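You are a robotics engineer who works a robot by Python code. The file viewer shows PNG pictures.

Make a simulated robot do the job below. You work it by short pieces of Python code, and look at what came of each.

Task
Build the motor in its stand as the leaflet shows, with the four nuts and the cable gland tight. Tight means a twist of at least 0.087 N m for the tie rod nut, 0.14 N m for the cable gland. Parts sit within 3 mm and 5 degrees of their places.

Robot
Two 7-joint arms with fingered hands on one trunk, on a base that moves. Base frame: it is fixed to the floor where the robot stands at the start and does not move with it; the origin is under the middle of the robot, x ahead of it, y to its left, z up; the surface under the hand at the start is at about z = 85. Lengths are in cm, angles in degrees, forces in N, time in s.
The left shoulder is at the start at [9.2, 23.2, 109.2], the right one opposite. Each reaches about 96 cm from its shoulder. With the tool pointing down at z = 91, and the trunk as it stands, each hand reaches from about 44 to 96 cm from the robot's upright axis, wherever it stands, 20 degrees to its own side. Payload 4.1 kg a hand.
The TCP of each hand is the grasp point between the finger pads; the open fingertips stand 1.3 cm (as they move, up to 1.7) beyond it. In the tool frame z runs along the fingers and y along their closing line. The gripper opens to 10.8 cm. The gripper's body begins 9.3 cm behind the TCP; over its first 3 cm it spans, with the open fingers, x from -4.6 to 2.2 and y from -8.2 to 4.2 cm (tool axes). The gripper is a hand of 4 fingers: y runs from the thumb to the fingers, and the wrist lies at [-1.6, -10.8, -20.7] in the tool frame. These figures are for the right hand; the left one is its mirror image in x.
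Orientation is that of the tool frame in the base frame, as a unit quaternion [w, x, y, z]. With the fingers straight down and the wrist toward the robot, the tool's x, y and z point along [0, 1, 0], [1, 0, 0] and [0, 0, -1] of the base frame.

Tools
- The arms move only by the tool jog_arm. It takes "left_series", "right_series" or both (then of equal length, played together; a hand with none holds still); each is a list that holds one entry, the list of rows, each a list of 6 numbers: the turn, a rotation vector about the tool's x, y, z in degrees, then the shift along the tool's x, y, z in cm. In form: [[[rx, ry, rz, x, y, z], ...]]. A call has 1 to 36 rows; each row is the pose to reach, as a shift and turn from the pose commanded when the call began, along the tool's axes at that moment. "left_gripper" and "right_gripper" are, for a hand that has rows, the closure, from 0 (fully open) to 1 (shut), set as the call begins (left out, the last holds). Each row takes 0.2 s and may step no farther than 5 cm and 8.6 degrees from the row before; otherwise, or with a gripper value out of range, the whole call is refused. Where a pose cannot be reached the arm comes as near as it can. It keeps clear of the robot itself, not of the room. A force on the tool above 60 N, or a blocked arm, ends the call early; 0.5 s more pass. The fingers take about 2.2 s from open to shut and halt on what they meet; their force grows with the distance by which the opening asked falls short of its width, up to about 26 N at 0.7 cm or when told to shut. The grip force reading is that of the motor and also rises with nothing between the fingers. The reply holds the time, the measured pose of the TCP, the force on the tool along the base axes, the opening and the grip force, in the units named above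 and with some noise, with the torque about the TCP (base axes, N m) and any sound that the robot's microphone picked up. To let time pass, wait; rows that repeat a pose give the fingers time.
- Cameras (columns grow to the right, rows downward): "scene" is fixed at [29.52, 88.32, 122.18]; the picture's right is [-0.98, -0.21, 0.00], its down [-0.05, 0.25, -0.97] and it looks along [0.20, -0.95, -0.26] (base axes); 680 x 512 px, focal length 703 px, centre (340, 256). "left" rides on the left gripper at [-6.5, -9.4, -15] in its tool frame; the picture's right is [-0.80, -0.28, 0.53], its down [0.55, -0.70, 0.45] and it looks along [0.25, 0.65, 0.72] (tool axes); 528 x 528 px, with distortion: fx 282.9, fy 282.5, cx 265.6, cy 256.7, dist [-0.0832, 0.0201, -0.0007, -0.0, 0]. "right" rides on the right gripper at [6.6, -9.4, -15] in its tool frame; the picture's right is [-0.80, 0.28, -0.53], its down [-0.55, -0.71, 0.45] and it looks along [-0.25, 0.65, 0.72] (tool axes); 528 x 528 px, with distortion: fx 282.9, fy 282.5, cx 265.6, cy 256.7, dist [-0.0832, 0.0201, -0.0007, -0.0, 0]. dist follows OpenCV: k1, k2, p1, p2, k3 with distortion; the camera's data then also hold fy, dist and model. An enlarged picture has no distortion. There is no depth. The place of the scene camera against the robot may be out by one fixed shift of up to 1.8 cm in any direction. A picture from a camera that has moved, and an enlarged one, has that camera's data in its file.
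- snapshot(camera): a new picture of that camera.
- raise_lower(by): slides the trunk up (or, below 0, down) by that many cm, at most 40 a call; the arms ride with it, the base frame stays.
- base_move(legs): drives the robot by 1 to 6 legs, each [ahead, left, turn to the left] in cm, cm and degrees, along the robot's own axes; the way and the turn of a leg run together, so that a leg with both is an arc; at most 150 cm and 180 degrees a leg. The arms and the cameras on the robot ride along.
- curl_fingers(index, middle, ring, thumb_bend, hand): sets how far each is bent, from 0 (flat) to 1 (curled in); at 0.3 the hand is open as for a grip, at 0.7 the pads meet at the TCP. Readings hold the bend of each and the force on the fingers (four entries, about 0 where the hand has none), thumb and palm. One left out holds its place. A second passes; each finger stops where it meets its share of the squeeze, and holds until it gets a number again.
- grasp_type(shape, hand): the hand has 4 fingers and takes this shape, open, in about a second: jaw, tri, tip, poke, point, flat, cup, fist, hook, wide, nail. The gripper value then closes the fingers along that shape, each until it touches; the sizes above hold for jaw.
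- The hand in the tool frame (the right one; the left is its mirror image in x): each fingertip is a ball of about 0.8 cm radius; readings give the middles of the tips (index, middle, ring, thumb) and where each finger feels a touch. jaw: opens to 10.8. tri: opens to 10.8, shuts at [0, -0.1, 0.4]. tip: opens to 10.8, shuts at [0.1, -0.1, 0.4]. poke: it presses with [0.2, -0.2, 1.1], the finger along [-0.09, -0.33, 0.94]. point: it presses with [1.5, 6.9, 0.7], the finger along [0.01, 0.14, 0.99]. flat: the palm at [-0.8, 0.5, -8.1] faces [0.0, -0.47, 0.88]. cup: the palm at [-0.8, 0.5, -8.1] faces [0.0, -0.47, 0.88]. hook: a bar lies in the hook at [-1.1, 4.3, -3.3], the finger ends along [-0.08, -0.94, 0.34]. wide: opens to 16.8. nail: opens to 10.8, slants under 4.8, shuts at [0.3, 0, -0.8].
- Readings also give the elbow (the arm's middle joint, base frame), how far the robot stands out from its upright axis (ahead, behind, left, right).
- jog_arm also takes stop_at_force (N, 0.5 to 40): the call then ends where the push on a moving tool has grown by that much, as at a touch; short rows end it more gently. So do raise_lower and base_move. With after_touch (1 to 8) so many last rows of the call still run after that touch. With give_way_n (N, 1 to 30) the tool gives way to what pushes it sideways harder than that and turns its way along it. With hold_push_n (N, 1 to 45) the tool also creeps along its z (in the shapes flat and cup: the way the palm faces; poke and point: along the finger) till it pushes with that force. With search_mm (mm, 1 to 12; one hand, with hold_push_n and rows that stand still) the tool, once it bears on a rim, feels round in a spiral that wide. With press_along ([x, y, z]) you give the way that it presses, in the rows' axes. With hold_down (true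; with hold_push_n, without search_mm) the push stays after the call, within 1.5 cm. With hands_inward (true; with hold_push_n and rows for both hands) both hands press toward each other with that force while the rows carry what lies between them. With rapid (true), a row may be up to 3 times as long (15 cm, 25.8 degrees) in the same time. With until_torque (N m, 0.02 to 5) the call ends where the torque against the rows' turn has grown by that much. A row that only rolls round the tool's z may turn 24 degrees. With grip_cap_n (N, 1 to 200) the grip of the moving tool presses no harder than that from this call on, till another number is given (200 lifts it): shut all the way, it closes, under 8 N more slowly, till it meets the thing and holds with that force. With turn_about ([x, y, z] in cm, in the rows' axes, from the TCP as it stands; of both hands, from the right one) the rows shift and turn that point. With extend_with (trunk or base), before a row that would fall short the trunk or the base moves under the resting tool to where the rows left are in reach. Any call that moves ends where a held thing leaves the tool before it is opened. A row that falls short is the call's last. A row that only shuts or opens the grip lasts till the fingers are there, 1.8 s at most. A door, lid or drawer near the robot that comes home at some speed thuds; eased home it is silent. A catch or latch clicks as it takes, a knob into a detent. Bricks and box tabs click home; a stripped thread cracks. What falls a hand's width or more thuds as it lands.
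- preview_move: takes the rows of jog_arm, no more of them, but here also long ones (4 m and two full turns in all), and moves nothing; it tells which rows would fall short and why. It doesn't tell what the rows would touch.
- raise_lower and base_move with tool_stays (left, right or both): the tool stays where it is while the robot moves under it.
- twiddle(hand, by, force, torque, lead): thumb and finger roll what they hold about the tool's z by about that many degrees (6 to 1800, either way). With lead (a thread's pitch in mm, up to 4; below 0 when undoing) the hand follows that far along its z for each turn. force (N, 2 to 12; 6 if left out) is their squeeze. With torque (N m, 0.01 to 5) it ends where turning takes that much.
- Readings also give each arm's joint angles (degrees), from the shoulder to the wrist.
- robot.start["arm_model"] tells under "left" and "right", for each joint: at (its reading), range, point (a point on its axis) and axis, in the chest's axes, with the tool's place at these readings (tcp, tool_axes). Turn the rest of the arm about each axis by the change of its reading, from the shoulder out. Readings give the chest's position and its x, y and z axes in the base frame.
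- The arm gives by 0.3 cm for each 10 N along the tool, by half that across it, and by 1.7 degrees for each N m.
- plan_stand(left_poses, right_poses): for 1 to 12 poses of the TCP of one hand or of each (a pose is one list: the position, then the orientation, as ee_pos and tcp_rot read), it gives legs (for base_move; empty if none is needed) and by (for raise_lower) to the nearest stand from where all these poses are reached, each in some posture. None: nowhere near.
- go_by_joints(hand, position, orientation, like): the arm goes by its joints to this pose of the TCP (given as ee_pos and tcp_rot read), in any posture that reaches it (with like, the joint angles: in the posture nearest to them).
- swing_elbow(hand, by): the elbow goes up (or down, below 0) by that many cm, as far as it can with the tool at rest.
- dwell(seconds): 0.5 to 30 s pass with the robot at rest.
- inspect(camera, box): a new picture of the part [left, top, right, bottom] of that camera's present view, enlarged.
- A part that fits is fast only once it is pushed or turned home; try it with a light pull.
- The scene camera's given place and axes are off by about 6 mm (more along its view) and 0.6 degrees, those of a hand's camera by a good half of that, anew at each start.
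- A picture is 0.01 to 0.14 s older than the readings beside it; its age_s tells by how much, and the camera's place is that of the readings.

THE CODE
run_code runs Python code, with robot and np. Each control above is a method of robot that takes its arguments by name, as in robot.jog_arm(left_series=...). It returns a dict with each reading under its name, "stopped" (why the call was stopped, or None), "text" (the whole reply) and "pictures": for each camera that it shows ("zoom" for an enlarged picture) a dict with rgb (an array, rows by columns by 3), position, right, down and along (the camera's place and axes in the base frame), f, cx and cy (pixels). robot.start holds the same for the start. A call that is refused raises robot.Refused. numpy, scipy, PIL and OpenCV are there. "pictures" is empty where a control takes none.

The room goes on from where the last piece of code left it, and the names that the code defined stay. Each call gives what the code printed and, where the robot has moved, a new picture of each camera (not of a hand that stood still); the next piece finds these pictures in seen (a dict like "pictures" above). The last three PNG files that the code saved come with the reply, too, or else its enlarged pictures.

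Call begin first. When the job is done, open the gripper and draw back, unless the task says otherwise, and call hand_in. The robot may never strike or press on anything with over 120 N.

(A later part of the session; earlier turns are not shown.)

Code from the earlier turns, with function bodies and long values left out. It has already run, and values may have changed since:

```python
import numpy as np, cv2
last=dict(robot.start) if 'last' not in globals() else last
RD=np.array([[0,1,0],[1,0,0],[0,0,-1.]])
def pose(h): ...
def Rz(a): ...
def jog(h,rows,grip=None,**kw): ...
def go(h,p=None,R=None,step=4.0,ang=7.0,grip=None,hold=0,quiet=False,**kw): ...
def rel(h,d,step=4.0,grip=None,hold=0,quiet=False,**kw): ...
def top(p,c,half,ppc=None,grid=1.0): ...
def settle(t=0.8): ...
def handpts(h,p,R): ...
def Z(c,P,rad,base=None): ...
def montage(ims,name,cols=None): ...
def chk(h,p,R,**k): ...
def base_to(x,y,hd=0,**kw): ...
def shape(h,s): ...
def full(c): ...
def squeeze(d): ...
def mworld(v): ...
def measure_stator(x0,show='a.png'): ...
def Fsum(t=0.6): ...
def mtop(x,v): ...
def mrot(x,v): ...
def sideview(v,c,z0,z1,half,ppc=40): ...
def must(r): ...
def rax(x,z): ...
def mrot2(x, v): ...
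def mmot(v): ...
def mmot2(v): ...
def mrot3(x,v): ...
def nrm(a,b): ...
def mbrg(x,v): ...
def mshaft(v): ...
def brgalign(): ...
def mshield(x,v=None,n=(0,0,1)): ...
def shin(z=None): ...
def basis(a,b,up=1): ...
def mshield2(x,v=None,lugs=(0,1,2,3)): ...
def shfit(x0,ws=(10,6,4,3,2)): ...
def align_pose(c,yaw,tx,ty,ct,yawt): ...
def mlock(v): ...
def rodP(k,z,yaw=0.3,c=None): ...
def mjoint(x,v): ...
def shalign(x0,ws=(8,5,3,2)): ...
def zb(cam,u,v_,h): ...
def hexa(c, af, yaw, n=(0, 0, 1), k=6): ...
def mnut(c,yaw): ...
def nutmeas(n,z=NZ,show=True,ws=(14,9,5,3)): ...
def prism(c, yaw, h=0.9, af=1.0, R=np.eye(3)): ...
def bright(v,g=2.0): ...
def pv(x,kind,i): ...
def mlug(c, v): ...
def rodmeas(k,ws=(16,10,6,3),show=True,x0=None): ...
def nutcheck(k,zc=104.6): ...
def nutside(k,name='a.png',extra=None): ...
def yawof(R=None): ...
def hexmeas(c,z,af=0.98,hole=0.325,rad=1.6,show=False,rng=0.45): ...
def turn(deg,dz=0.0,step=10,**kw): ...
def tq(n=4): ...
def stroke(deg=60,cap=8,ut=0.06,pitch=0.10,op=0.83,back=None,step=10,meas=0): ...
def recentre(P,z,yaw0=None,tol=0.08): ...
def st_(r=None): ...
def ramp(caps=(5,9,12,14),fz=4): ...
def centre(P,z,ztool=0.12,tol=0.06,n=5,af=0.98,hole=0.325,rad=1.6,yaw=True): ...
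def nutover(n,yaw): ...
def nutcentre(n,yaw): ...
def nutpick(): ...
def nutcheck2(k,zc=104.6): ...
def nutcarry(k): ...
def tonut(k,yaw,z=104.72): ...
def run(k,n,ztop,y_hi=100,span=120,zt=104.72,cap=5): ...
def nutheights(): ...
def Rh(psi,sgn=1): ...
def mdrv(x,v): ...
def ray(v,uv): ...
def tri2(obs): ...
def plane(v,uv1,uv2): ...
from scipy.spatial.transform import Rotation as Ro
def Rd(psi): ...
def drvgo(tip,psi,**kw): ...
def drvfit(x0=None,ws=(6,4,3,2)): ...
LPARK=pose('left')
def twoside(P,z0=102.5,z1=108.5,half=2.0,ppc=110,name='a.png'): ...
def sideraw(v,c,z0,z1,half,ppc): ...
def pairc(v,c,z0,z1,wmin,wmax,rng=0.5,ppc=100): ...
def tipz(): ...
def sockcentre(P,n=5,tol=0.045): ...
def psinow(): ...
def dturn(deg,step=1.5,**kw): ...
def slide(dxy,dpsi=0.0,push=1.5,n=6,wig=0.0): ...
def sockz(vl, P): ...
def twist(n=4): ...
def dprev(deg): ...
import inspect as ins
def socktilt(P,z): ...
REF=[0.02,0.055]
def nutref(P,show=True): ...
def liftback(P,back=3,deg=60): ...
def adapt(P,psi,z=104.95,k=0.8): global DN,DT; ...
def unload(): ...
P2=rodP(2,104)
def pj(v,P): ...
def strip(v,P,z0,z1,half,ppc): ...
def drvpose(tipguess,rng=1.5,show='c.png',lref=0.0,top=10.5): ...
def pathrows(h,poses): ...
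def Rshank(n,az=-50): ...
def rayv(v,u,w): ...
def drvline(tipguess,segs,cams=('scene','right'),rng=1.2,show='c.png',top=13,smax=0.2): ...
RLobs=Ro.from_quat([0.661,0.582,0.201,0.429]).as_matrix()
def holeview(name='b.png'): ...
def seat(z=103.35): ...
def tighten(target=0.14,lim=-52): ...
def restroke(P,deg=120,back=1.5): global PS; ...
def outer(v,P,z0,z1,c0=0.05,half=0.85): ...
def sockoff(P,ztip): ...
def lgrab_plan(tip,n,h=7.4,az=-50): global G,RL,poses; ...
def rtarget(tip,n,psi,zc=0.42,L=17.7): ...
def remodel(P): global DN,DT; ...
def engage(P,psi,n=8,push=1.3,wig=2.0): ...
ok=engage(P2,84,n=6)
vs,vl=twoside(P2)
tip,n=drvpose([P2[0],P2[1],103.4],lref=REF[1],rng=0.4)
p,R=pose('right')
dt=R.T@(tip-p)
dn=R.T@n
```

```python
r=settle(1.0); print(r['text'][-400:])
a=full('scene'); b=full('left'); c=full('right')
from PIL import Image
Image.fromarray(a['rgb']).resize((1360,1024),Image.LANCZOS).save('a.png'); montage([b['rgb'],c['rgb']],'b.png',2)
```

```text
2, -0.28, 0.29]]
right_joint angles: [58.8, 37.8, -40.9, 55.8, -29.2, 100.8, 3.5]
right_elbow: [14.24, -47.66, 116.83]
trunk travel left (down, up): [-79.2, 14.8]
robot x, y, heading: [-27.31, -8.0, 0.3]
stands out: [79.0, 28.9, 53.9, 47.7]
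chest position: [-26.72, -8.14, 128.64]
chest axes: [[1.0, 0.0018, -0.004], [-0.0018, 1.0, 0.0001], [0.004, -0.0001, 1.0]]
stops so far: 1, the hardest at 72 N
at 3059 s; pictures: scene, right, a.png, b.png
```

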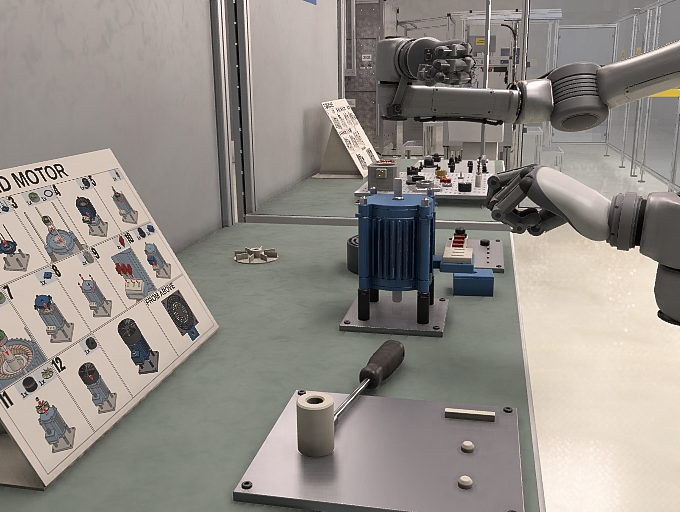

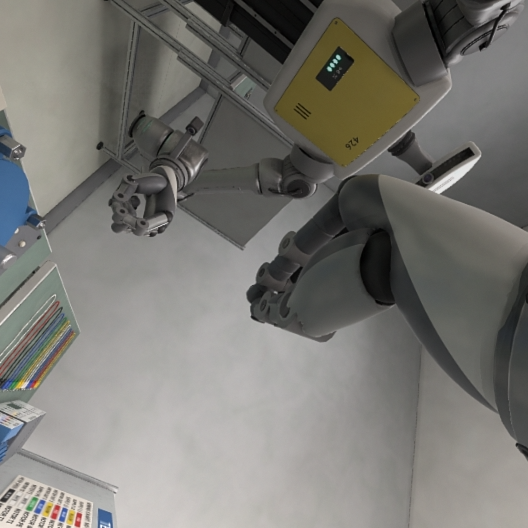

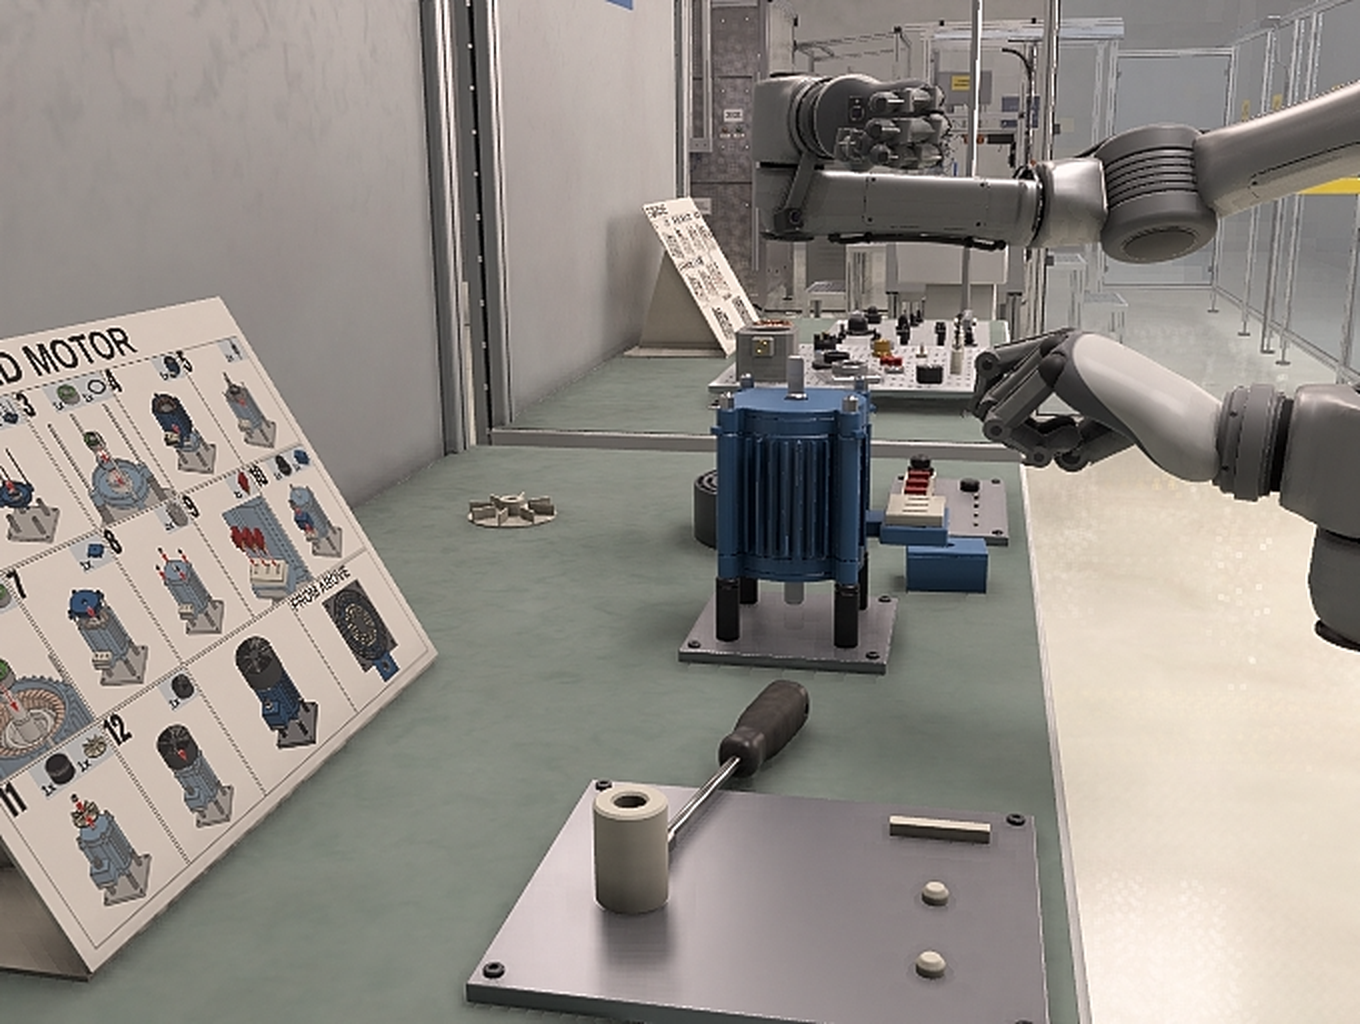

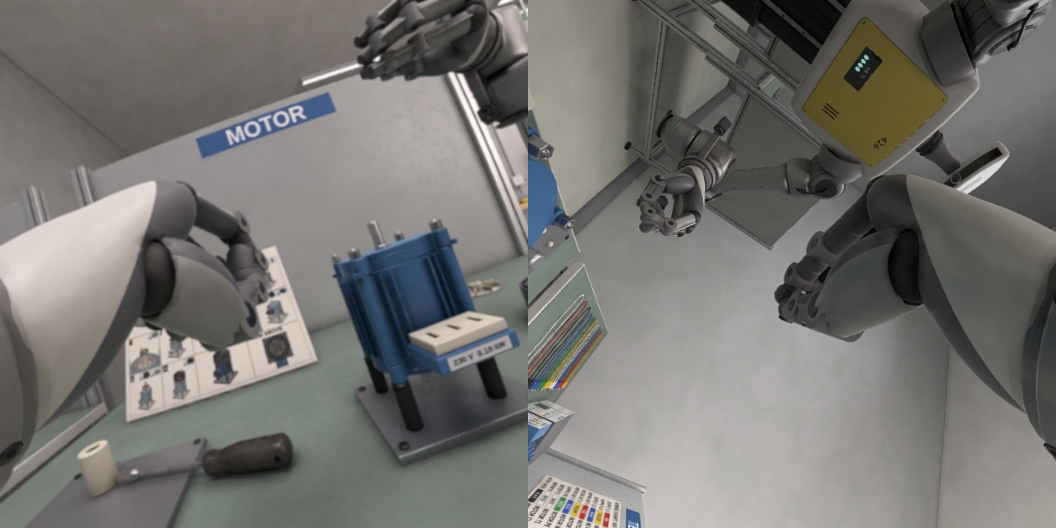

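```python
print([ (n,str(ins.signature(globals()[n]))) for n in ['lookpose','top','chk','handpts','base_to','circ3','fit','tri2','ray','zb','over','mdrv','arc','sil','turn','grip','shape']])
print(LPARK)
vs=Z('scene',[44,13,87],14); vl=Z('left',[44,13,87],16)
montage([vs['rgb'],vl['rgb']],'a.png',2)
im=top(vs,[44,13,86.8],16,25); im2=top(vl,[44,13,86.8],16,25); montage([im,im2],'b.png',2)
```

```text
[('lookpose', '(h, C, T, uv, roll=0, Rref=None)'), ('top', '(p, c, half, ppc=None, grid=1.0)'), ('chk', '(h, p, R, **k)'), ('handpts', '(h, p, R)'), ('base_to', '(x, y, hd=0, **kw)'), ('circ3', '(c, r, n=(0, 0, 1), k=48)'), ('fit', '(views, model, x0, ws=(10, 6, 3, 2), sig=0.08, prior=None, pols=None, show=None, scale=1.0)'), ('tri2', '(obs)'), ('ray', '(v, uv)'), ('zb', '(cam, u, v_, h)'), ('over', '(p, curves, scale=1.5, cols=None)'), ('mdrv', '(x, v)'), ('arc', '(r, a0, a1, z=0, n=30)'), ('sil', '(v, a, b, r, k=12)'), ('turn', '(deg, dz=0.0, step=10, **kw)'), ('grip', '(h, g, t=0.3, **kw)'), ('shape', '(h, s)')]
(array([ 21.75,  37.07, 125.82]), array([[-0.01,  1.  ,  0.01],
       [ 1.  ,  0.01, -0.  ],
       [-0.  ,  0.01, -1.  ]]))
at 3059 s; pictures: a.png, b.png
```

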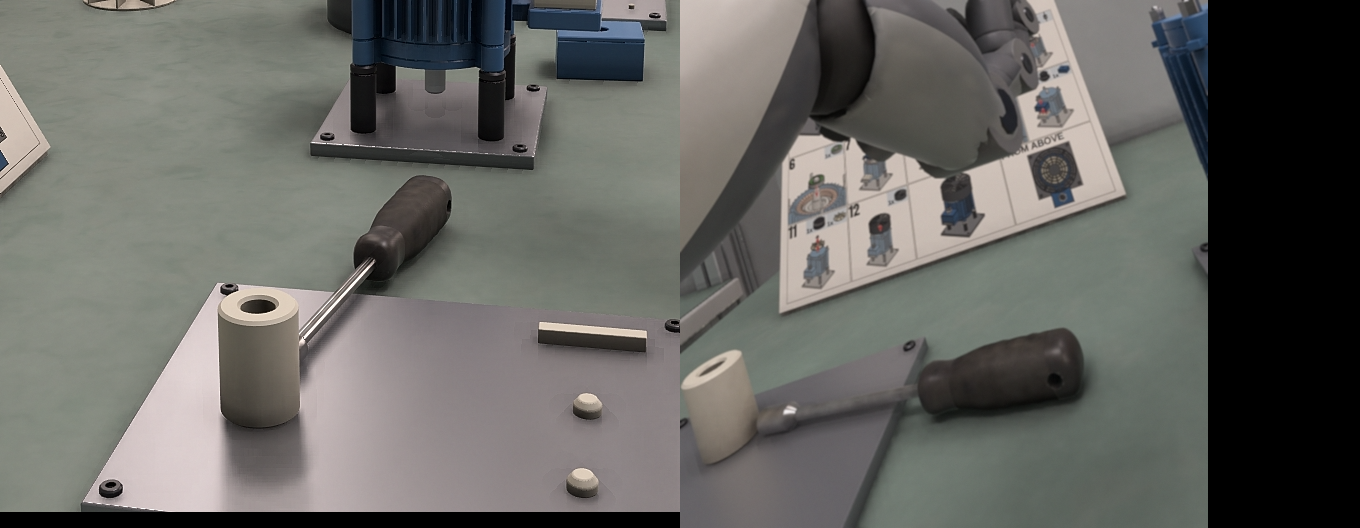

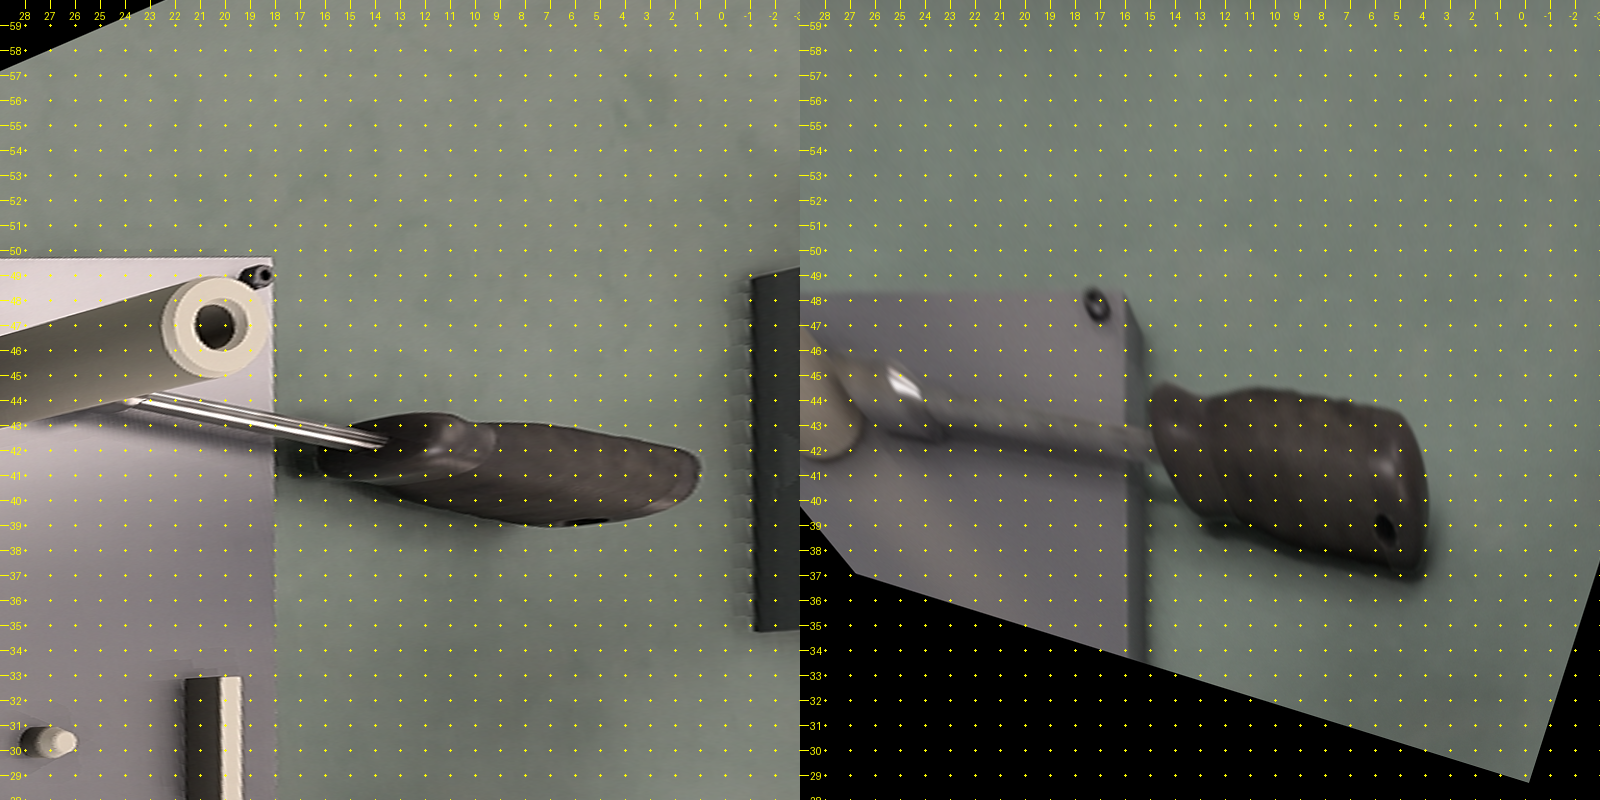

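```python
vs=Z('scene',[44.8,29,89.5],4.5); vl=Z('left',[44.8,29,89.5],5)
montage([vs['rgb'],vl['rgb']],'a.png',2)
im=top(vs,[44.8,29,91.3],3,120,0.5); im2=top(vl,[44.8,29,91.3],3,120,0.5); montage([im,im2],'b.png',2)
```

```text
at 3059 s; pictures: a.png, b.png
```

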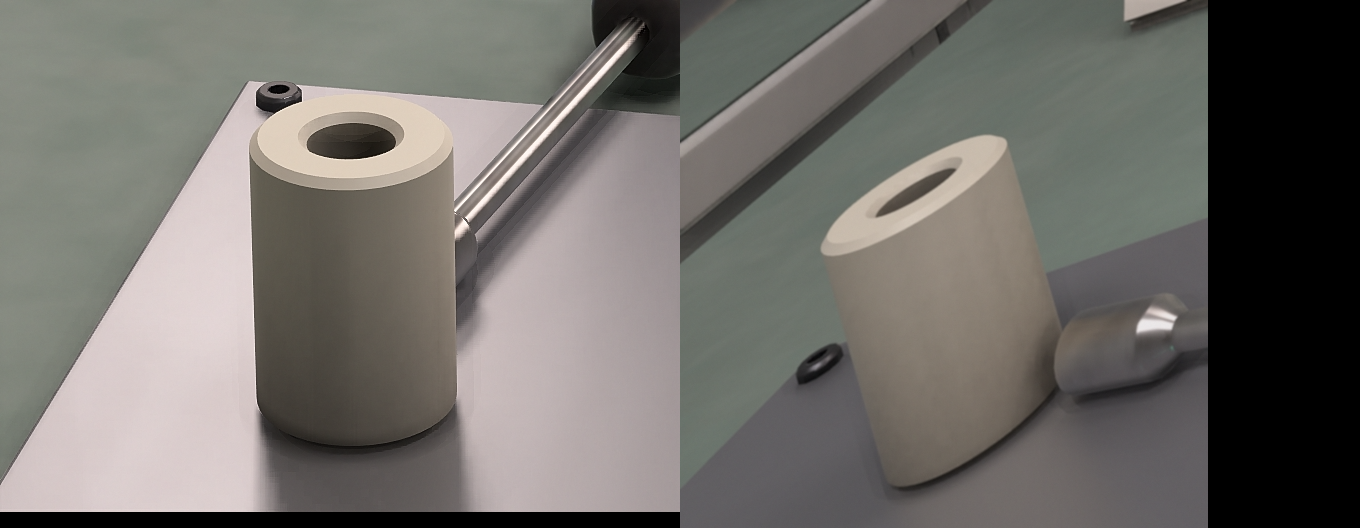

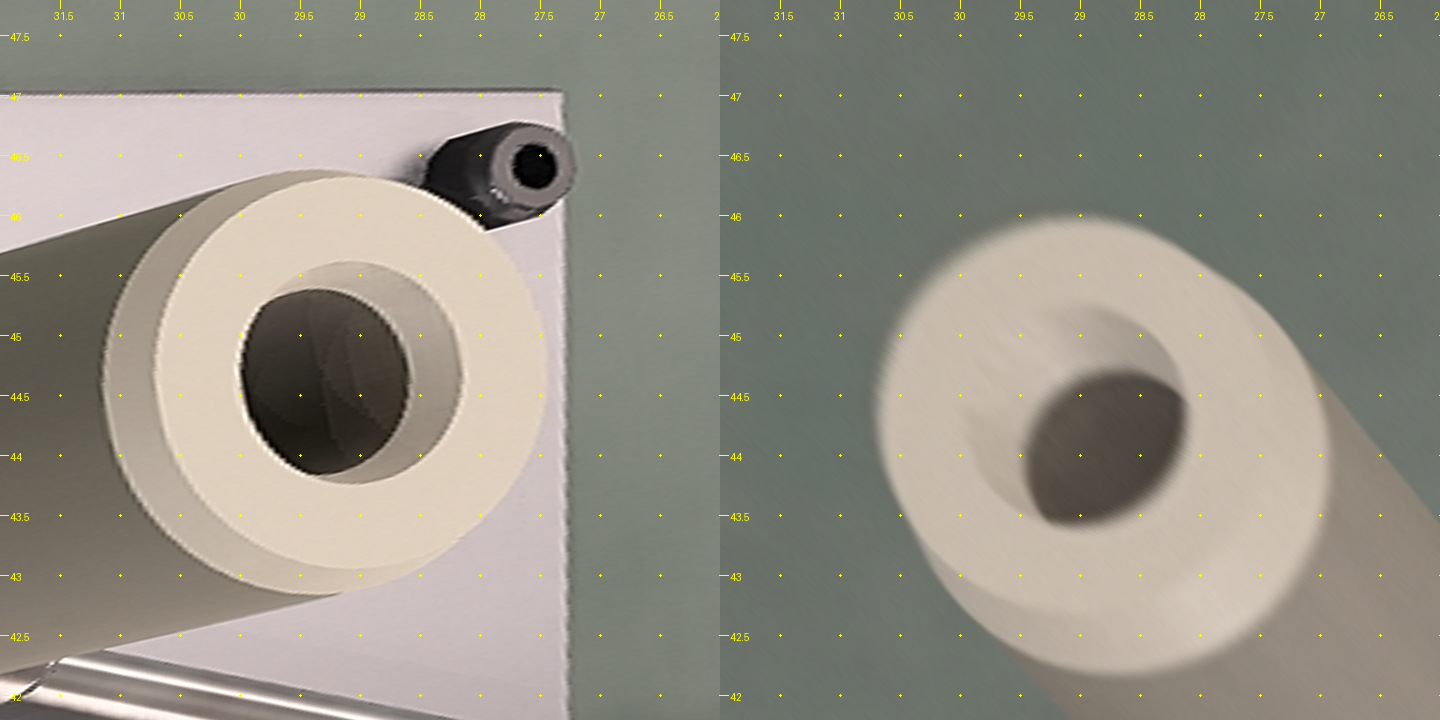

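```python
HP=np.array([44.7,29.0,91.25])
shape('right','jaw')
go('right',[36,-14,126],Rh(20),step=3,ang=7)
r=base_to(-27,22,0); print(last['robot x, y, heading'],last['stopped'],last['left_ee_pos'],last['right_ee_pos'])
go('left',[28.5,41.5,99],RLobs,step=2.5)
RP=Rz(-9.5)@RD; print(RP)
print(chk('right',[41.3,9.5,86.75],RP), chk('right',[44.5,29,104],Rh(20)), chk('right',[44.7,29,106],RD))
go('right',[41,9,112],RP,step=3,ang=7); print(last['right_joint angles'],last['right_elbow'])
```

```text
right p [ 35.87 -14.08 126.02] z [0.94 0.34 0.  ] y [-0.34  0.94  0.  ] F [0.5, 0.1, 0.2] T [0.02, 0.01, 0.0] w 10.64 gf 0.1 ff [0.0, 0.0, 0.0, 0.0, 0.0, 0.1] stop: None
base [-26.85, 21.9, 0.5] None
[-26.85, 21.9, 0.5] None [29.46, 31.27, 102.49] [36.2, 16.58, 125.92]
left p [28.54 41.47 99.06] z [ 0.77 -0.33 -0.55] y [0.6  0.05 0.8 ] F [-0.1, -0.2, 0.5] T [-0.02, 0.0, -0.01] w 0.01 gf 0.1 ff [0.0, 0.1, 0.1, 0.1, 0.1, 0.0] stop: None
[[ 0.17  0.99  0.  ]
 [ 0.99 -0.17  0.  ]
 [ 0.    0.   -1.  ]]
Traceback (most recent call last):
  File "code272", line 7, in <module>
    print(chk('right',[41.3,9.5,86.75],RP), chk('right',[44.5,29,104],Rh(20)), chk('right',[44.7,29,106],RD))
          ~~~^^^^^^^^^^^^^^^^^^^^^^^^^^^^^
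IndexError: too many indices for array: array is 1-dimensional, but 2 were indexed
at 3067 s; pictures: scene, right, left
```

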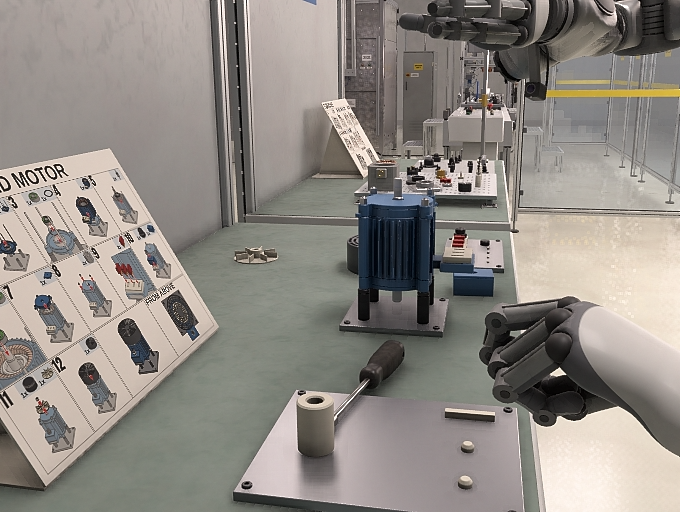

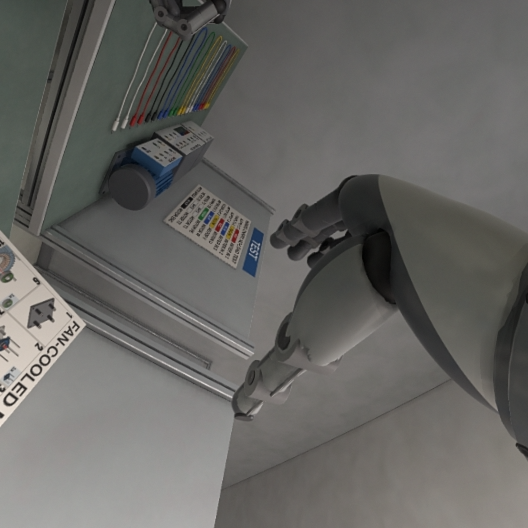

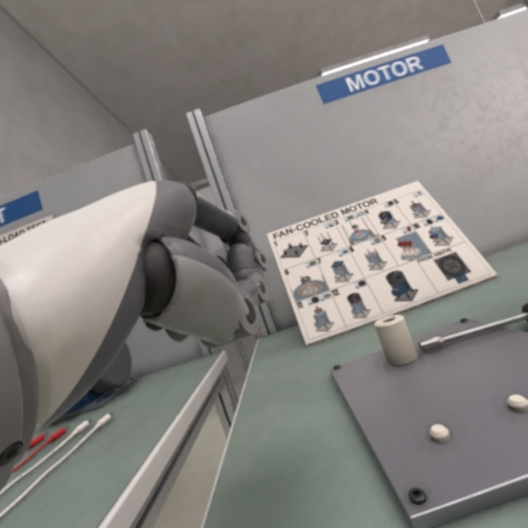

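```python
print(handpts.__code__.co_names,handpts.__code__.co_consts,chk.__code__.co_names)
HOLD=np.array([44.7,29.0,91.25])
HP=np.array([[x,y,z] for x in (-5.1,2.5) for y in (-7,7.8) for z in (-6,1.2)]+[[x,y,z] for x in (-4.6,2.2) for y in (-8.2,4.2) for z in (-12.3,-9.3)]+[[6.6,-9.4,-15],[8.5,-11,-16],[-1.6,-10.8,-20.7]],float)
print(chk('right',[41.3,9.5,86.75],RP), chk('right',[44.5,29,104],Rh(20)), chk('right',[44.7,29,106],RD))
```

```text
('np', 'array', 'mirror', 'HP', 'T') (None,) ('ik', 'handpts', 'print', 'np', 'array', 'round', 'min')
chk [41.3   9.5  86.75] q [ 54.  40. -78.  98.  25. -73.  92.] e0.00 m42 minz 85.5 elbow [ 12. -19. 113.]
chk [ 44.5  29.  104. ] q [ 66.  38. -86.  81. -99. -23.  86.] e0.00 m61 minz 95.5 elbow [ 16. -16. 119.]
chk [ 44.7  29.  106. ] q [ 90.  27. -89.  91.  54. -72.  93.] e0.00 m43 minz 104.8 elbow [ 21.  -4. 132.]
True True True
at 3067 s; pictures: none, as the robot has not moved
```

```python
go('right',[41,11,116],RP,step=3,ang=7); print(last['right_joint angles'],last['right_elbow'])
go('right',[41.3,9.5,96],RP,step=3,grip=0.42,stop_at_force=8); settle(0.5); print(last['right_joint angles'],last['right_elbow'])
vr=Z('right',[42.5,15,86.8],13); vs=Z('scene',[42.5,15,86.8],11); vl=Z('left',[42.5,15,86.8],12)
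montage([top(v,[42.5,15,86.8],13,24) for v in (vr,vs,vl)],'b.png',3)
```

```text
right p [ 41.01  10.94 115.89] z [-0.  0. -1.] y [ 0.99 -0.16 -0.  ] F [1.4, -0.3, 0.2] T [0.0, 0.0, 0.02] w 10.64 gf 0.1 ff [0.0, 0.0, 0.0, 0.0, 0.0, 0.0] stop: None
[83.8, 51.9, -71.3, 114.4, 57.7, -88.7, 90.1] [15.51, -20.31, 133.41]
right p [41.51  9.8  95.69] z [ 0.  0. -1.] y [ 0.99 -0.17  0.  ] F [0.2, -1.0, 0.2] T [-0.01, 0.01, -0.02] w 6.17 gf 0.1 ff [0.1, 0.0, 0.0, 0.1, 0.1, 0.1] stop: None
[66.6, 46.2, -81.3, 108.0, 35.3, -77.2, 95.7] [14.23, -20.34, 121.19]
at 3081 s; pictures: scene, right, b.png
```

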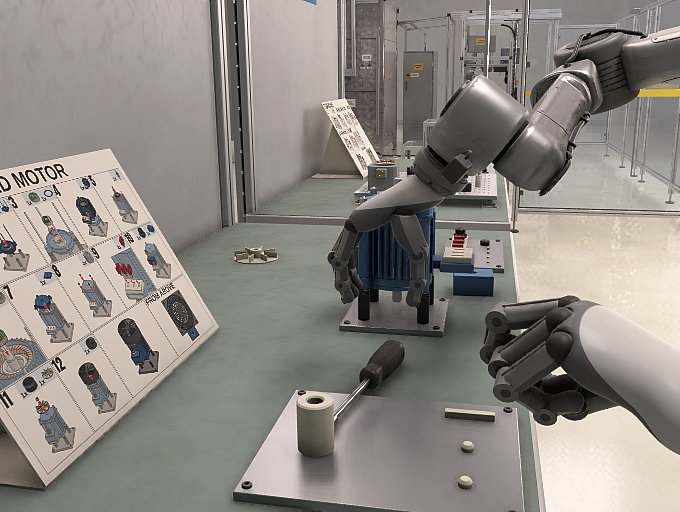

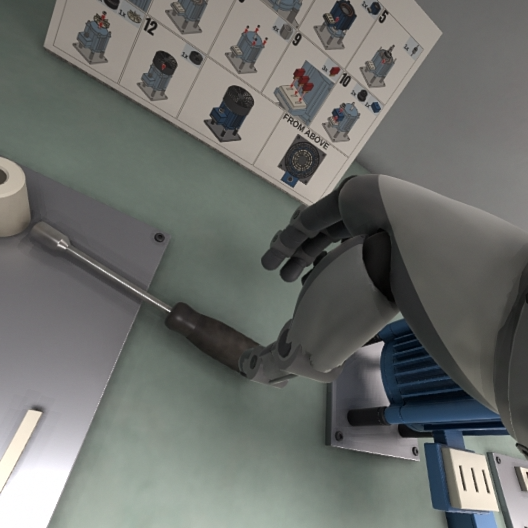

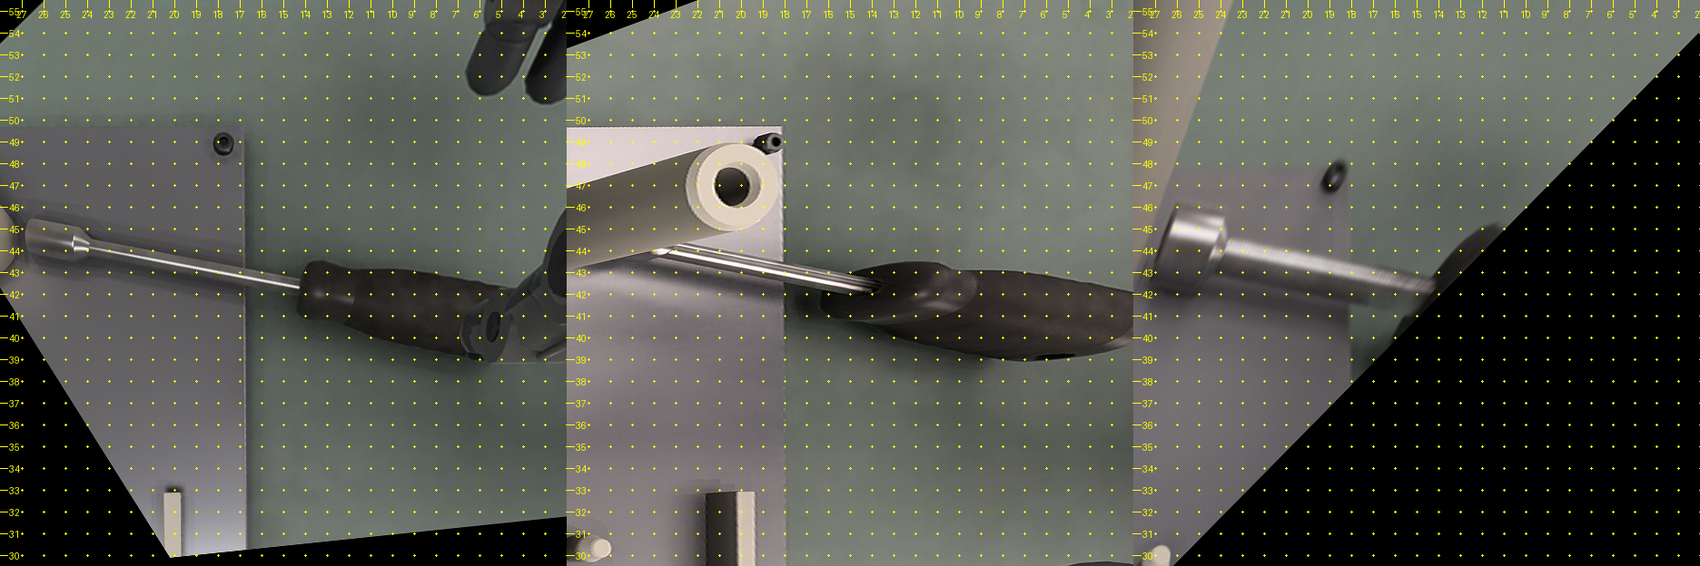

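```python
RP=Rz(-10.1)@RD; PP=np.array([41.43,9.32,86.72])+RP[:,1]*0.28
go('right',PP+[0,0,2.5],RP,step=1.5,grip=0.5,stop_at_force=6)
go('right',PP,RP,step=0.4,stop_at_force=4); settle(0.5)
print(last['right_finger forces'],last['right_mean force'],last['right_ee_pos'])
r=jog('right',[[0]*6]*12,grip=1.0,grip_cap_n=14)
for k in ['clock','right_ee_pos','right_wrist_force','right_gripper_width','right_finger forces','right_fingertips','right_touch']: print(k,r.get(k))
```

```text
right p [41.6   8.97 89.54] z [ 0. -0. -1.] y [ 0.98 -0.18  0.  ] F [0.0, 0.3, 0.2] T [0.01, -0.04, -0.02] w 5.47 gf 0.0 ff [0.0, 0.0, 0.0, 0.0, 0.0, 0.0] stop: None
right p [41.65  9.16 86.68] z [ 0. -0. -1.] y [ 0.98 -0.18  0.  ] F [0.2, -0.4, -0.4] T [0.0, -0.01, -0.01] w 5.47 gf 0.1 ff [0.0, 0.1, 0.0, 0.0, 0.0, 0.1] stop: None
[0.1, 0.1, 0.0, 0.1, 0.0, 0.0] [-0.55, 0.08, 0.23] [41.65, 9.17, 86.69]
clock 3091.2
right_ee_pos [41.65, 9.17, 86.67]
right_wrist_force [0.6, 0.0, -0.1]
right_gripper_width 2.28
right_finger forces [7.3, 4.0, 2.3, 0.0, 13.4, 0.0]
right_fingertips [[0.82, 1.6, 0.43], [-0.89, 1.72, 0.45], [-2.63, 1.69, -0.01], [-0.17, -2.3, 0.27]]
right_touch [[0.82, 1.05, 0.31], [-0.91, 1.17, 0.25], [-2.67, 1.23, 0.1], [-0.19, -1.78, 0.13]]
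at 3091 s; pictures: scene, right
```

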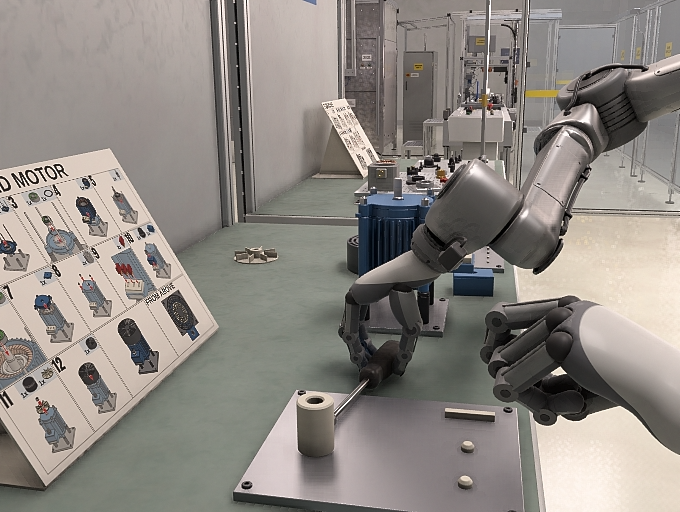

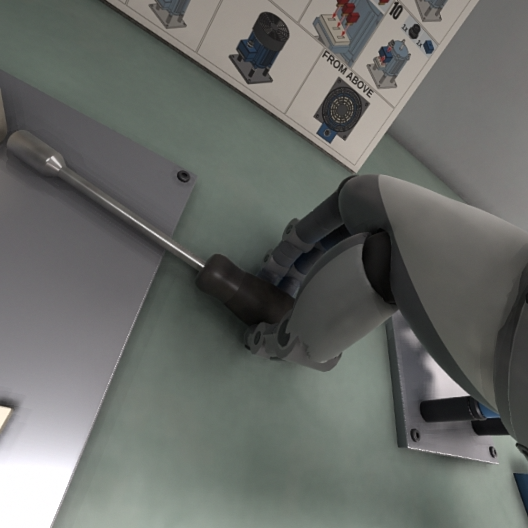

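```python
p,R=pose('right'); DN=np.array([-0.998,0.0,-0.05]); DN/=np.linalg.norm(DN); DT=np.array([0,-0.3,0.0])-DN*17.8
Rend=Rd(20); rv=Ro.from_matrix(R.T@Rend).as_rotvec(); A_=np.degrees(np.linalg.norm(rv)); N=int(np.ceil(A_/8.0)); print(A_,N)
t0=p+R@DT; ps=[(p+np.array([0,0,z])-R[:,0]*b_,R) for z,b_ in ((0.8,0.1),(2.5,0.4),(5,0.7),(8,0.8))]
t1=ps[-1][0]+R@DT; t2=np.array([HOLD[0],HOLD[1],94.5])
for i in range(1,N+1):
    f=i/N; Rn=R@Ro.from_rotvec(rv*f).as_matrix(); tp=t1+(t2-t1)*f+np.array([0,0,2.0*np.sin(np.pi*f)]); ps.append((tp-Rn@DT,Rn))
for pn,Rn in ps[3::3]+[ps[-1]]:
    W=pn+HP@Rn.T; print(pn,'tip',pn+Rn@DT,'minz %.1f'%W[:,2].min(),'y',W[:,1].min().round(1),W[:,1].max().round(1))
rows=pathrows('right',ps); print(robot.preview_move(right_series=[rows])['text'][:300])
```

```text
137.5878107648517 18
[41.51  8.38 94.67] tip [44.37 25.93 93.76] minz 93.5 y 2.0 18.7
[45.75  9.17 98.98] tip [44.43 26.44 94.88] minz 95.8 y 3.2 18.8
[ 48.88  11.62 103.65] tip [44.48 26.95 95.74] minz 99.0 y 3.9 18.4
[ 50.43  15.44 107.86] tip [44.54 27.46 96.13] minz 102.5 y 6.8 23.8
[ 50.15  20.1  110.95] tip [44.59 27.98 95.98] minz 105.7 y 11.5 28.6
[ 48.09  24.94 112.48] tip [44.65 28.49 95.38] minz 105.5 y 11.9 33.2
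[ 44.6   29.28 112.3 ] tip [44.7 29.  94.5] minz 104.6 y 12.1 37.1
[ 44.6   29.28 112.3 ] tip [44.7 29.  94.5] minz 104.6 y 12.1 37.1
every row is in reach
right fingertips at the last pose, as now bent (base frame): [[44.4, 30.9, 111.7], [44.4, 31.0, 113.4], [44.2, 30.9, 115.2], [45.7, 27.2, 112.5]]
at 3091 s; pictures: scene
```

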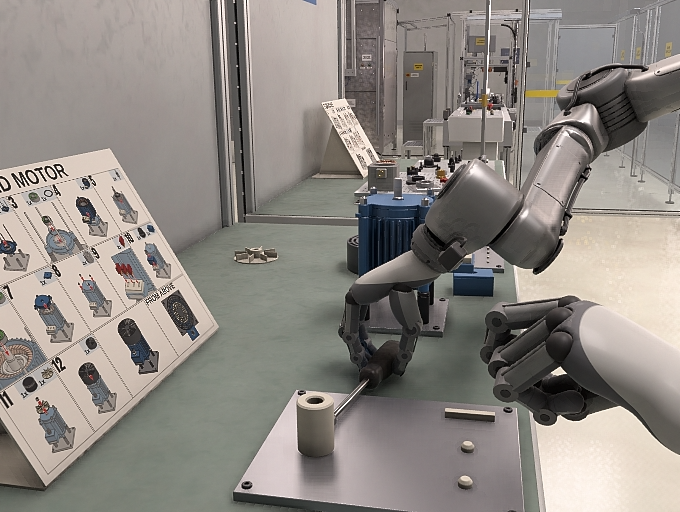

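```python
ps=[(pn+np.array([0,0,1.2*min(1,i/4)*min(1,(len(ps)-1-i)/5)]),Rn) for i,(pn,Rn) in enumerate(ps)]
r=jog('right',pathrows('right',ps))
for k in ['clock','stopped','right_wrist_force','right_gripper_width','right_finger forces','right_fingertips','right_touch']: print(k,r.get(k))
twoside(HOLD,z0=89,z1=99,half=3.2,ppc=70)
```

```text
clock 3096.1
stopped None
right_wrist_force [-0.3, 0.6, -0.5]
right_gripper_width 2.16
right_finger forces [7.4, 3.4, 2.1, 0.0, 12.6, 0.1]
right_fingertips [[0.88, 1.56, 0.47], [-1.01, 1.72, 0.38], [-2.63, 1.69, -0.01], [-0.17, -2.3, 0.27]]
right_touch [[0.86, 1.1, 0.29], [-1.04, 1.12, 0.33], [-2.7, 1.11, -0.01], [-0.12, -1.79, 0.27]]
at 3096 s; pictures: scene, right, a.png
```

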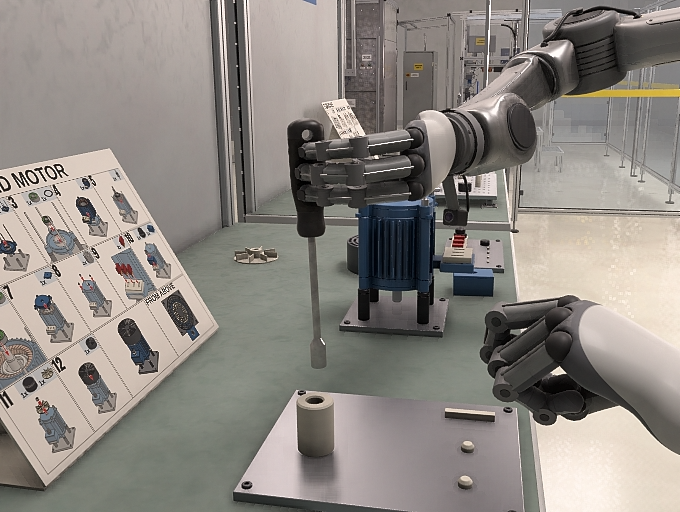

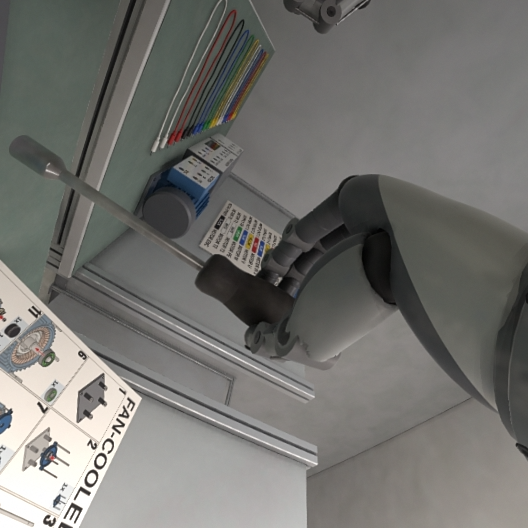

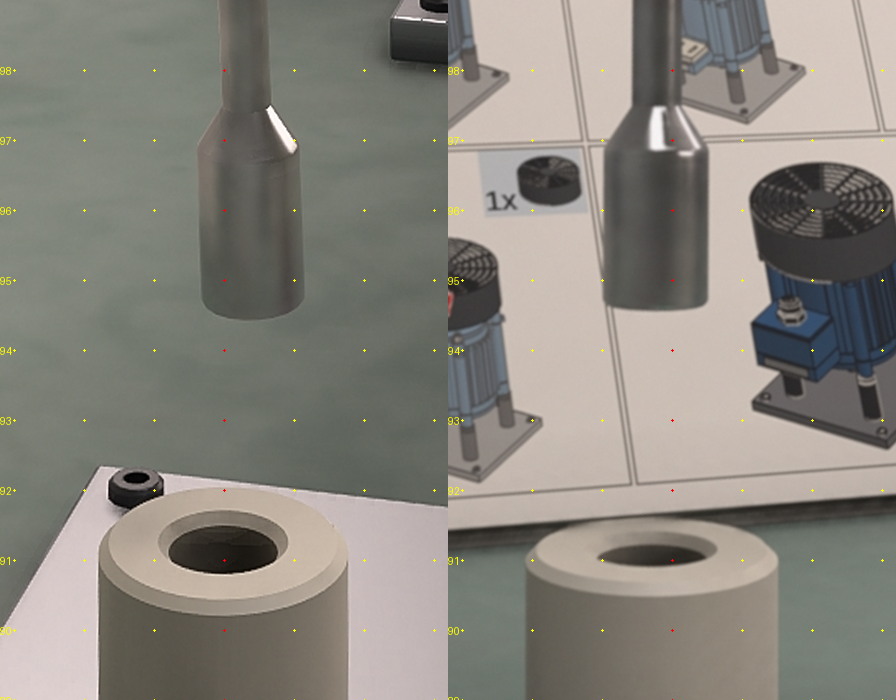

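```python
def holdoff(ztip):
    vs,vl=twoside(HOLD,z0=89,z1=96,half=2.6,ppc=90); E=[];b=[];ref=[]
    for v in (vs,vl):
        h,wh,e=pairc(v,HOLD,89.4,90.6,3.5,3.66,rng=0.6); s,ws,_=pairc(v,HOLD,max(ztip+0.4,92.2),max(ztip+1.7,92.8),1.43,1.53,rng=0.8)
        E.append(e[:2]); b.append(s-h); ref.append(h); print('  holder %.2f (%.2f) socket %.2f (%.2f)'%(h,wh,s,ws))
    holdoff.ref=ref; d=np.linalg.solve(E,b); print('socket-holder',d,'tipz %.2f'%ztip); return d
d=holdoff(94.75)
tip,n=drvpose([HOLD[0]+d[0],HOLD[1]+d[1],94.75],lref=holdoff.ref[1],rng=0.5); p,R=pose('right'); dt=R.T@(tip-p); dn=R.T@n
print(tip,n*100,dt,dn*100,'axis at x=0',dt-dn*dt[0]/dn[0])
```

```text
holder -0.02 (3.53) socket 0.38 (1.48)
  holder -0.29 (3.58) socket -0.23 (1.44)
socket-holder [-0.42  0.07] tipz 94.75
scene [ 3.41  0.03 -0.03]
left [ 8.68 -0.29  0.01]
[44.27 29.09 94.75] [ 3.98 -1.87 99.9 ] [17.69 -0.14  0.37] [-99.95  -2.49  -2.12] axis at x=0 [ 0.   -0.58 -0.  ]
at 3096 s; pictures: a.png, c.png
```

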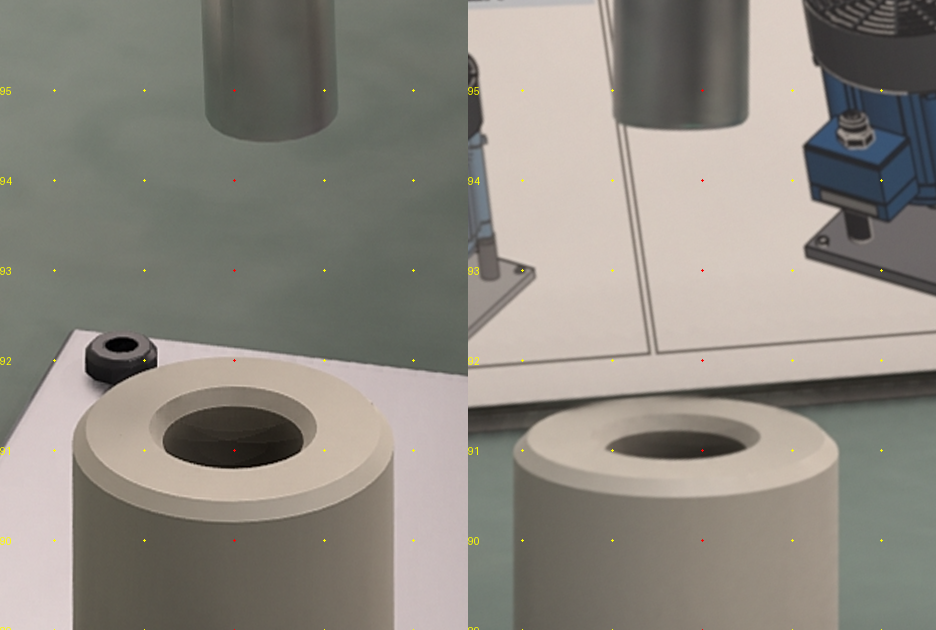

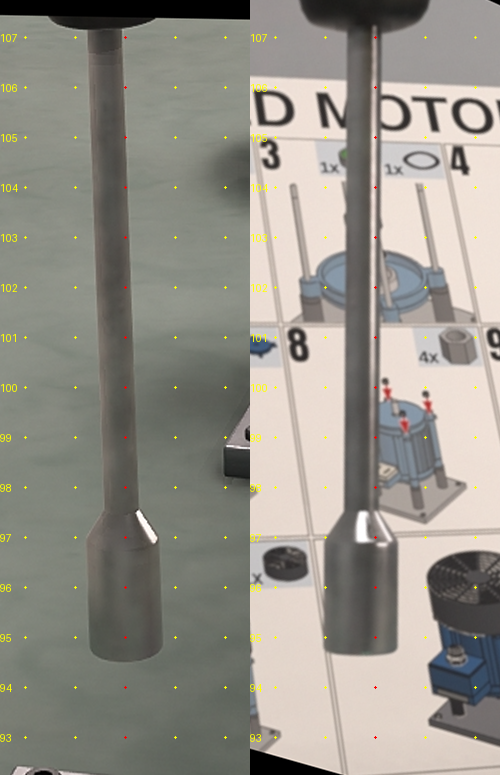

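```python
DT=dt.copy(); DN=dn+np.array([0,0.008,0]); DN/=np.linalg.norm(DN)
drvgo([HOLD[0],HOLD[1],91.75],20,step=0.8,ang=1,quiet=True); settle(0.5)
for i in range(4):
    d=holdoff(tipz())
    if np.linalg.norm(d)<0.09: break
    rel('right',[-d[0]*0.85,-d[1]*0.85,0],step=0.15,quiet=True); settle(0.5)
print(last['clock'],last['right_fingertips'],last['right_touch'])
```

```text
holder -0.02 (3.53) socket 0.41 (1.46)
  holder -0.29 (3.58) socket -0.04 (1.43)
socket-holder [-0.4  -0.14] tipz 91.86
  holder -0.02 (3.53) socket -0.02 (1.46)
  holder -0.29 (3.59) socket -0.33 (1.43)
socket-holder [-0.    0.05] tipz 91.83
3100.2 [[0.88, 1.56, 0.47], [-1.08, 1.62, 0.49], [-2.93, 1.76, -0.08], [-0.17, -2.3, 0.27]] [[0.85, 1.2, 0.29], [-1.03, 1.22, 0.3], [-2.76, 1.15, -0.06], [-0.17, -1.72, 0.24]]
at 3100 s; pictures: scene, right, a.png
```

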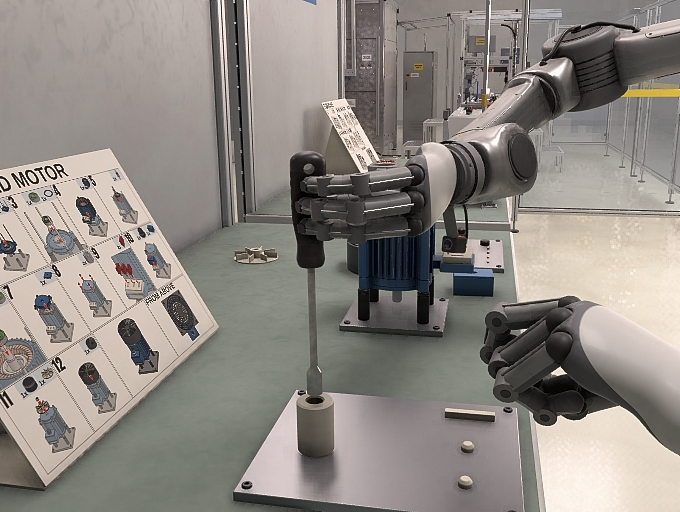

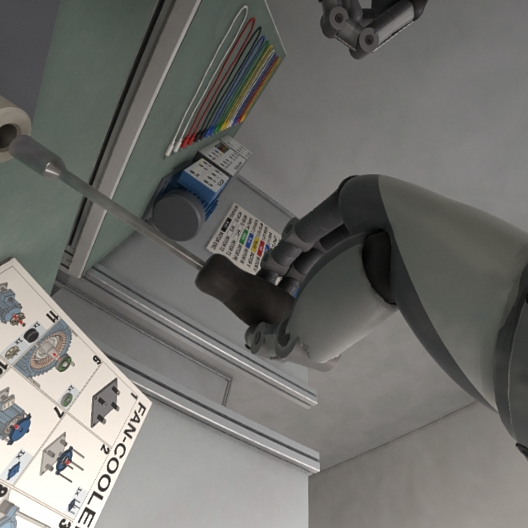

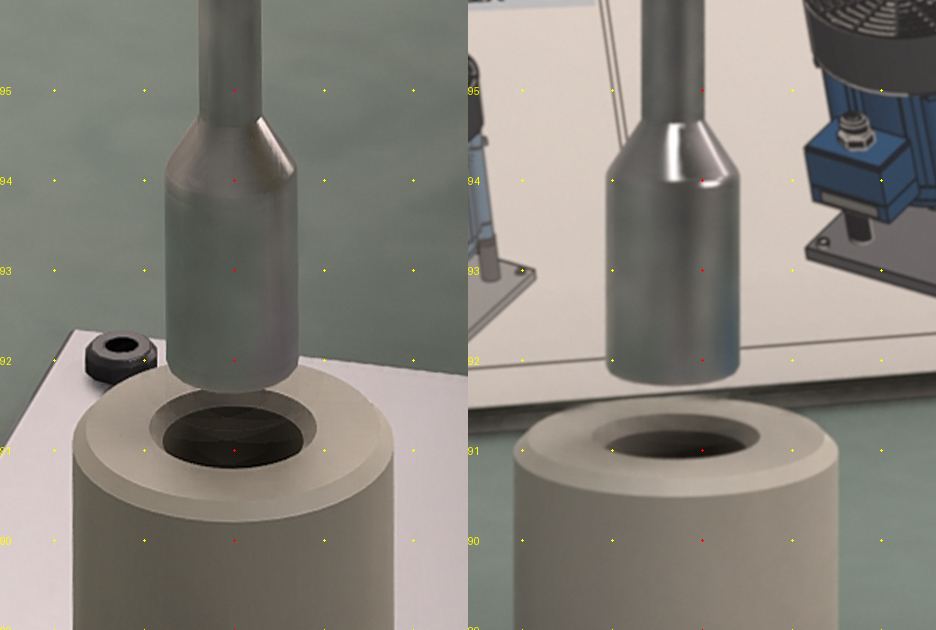

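```python
r=rel('right',[0,0,-2.4],step=0.15,stop_at_force=2.5)
print(tipz(),r['right_fingertips'],r['right_touch']); twoside(HOLD,z0=89,z1=96,half=2.6,ppc=90)
```

```text
right p [ 44.79  29.41 108.62] z [ 0.94  0.34 -0.03] y [-0.34  0.94 -0.02] F [0.3, -0.2, -0.7] T [-0.03, 0.03, -0.01] w 2.28 gf 14.0 ff [6.6, 3.2, 1.8, 0.0, 11.6, 0.0] stop: stopped in row 8 (right hand): the force on the tool changed by as much as was asked; the commanded pose now lies on the row's line, as far along as the tool got
90.92930221373643 [[0.88, 1.56, 0.47], [-1.08, 1.62, 0.49], [-2.93, 1.76, -0.08], [-0.17, -2.3, 0.27]] [[0.84, 1.09, 0.25], [-1.02, 1.12, 0.31], [-2.75, 1.1, -0.03], [-0.19, -1.77, 0.19]]
at 3102 s; pictures: scene, right, a.png
```

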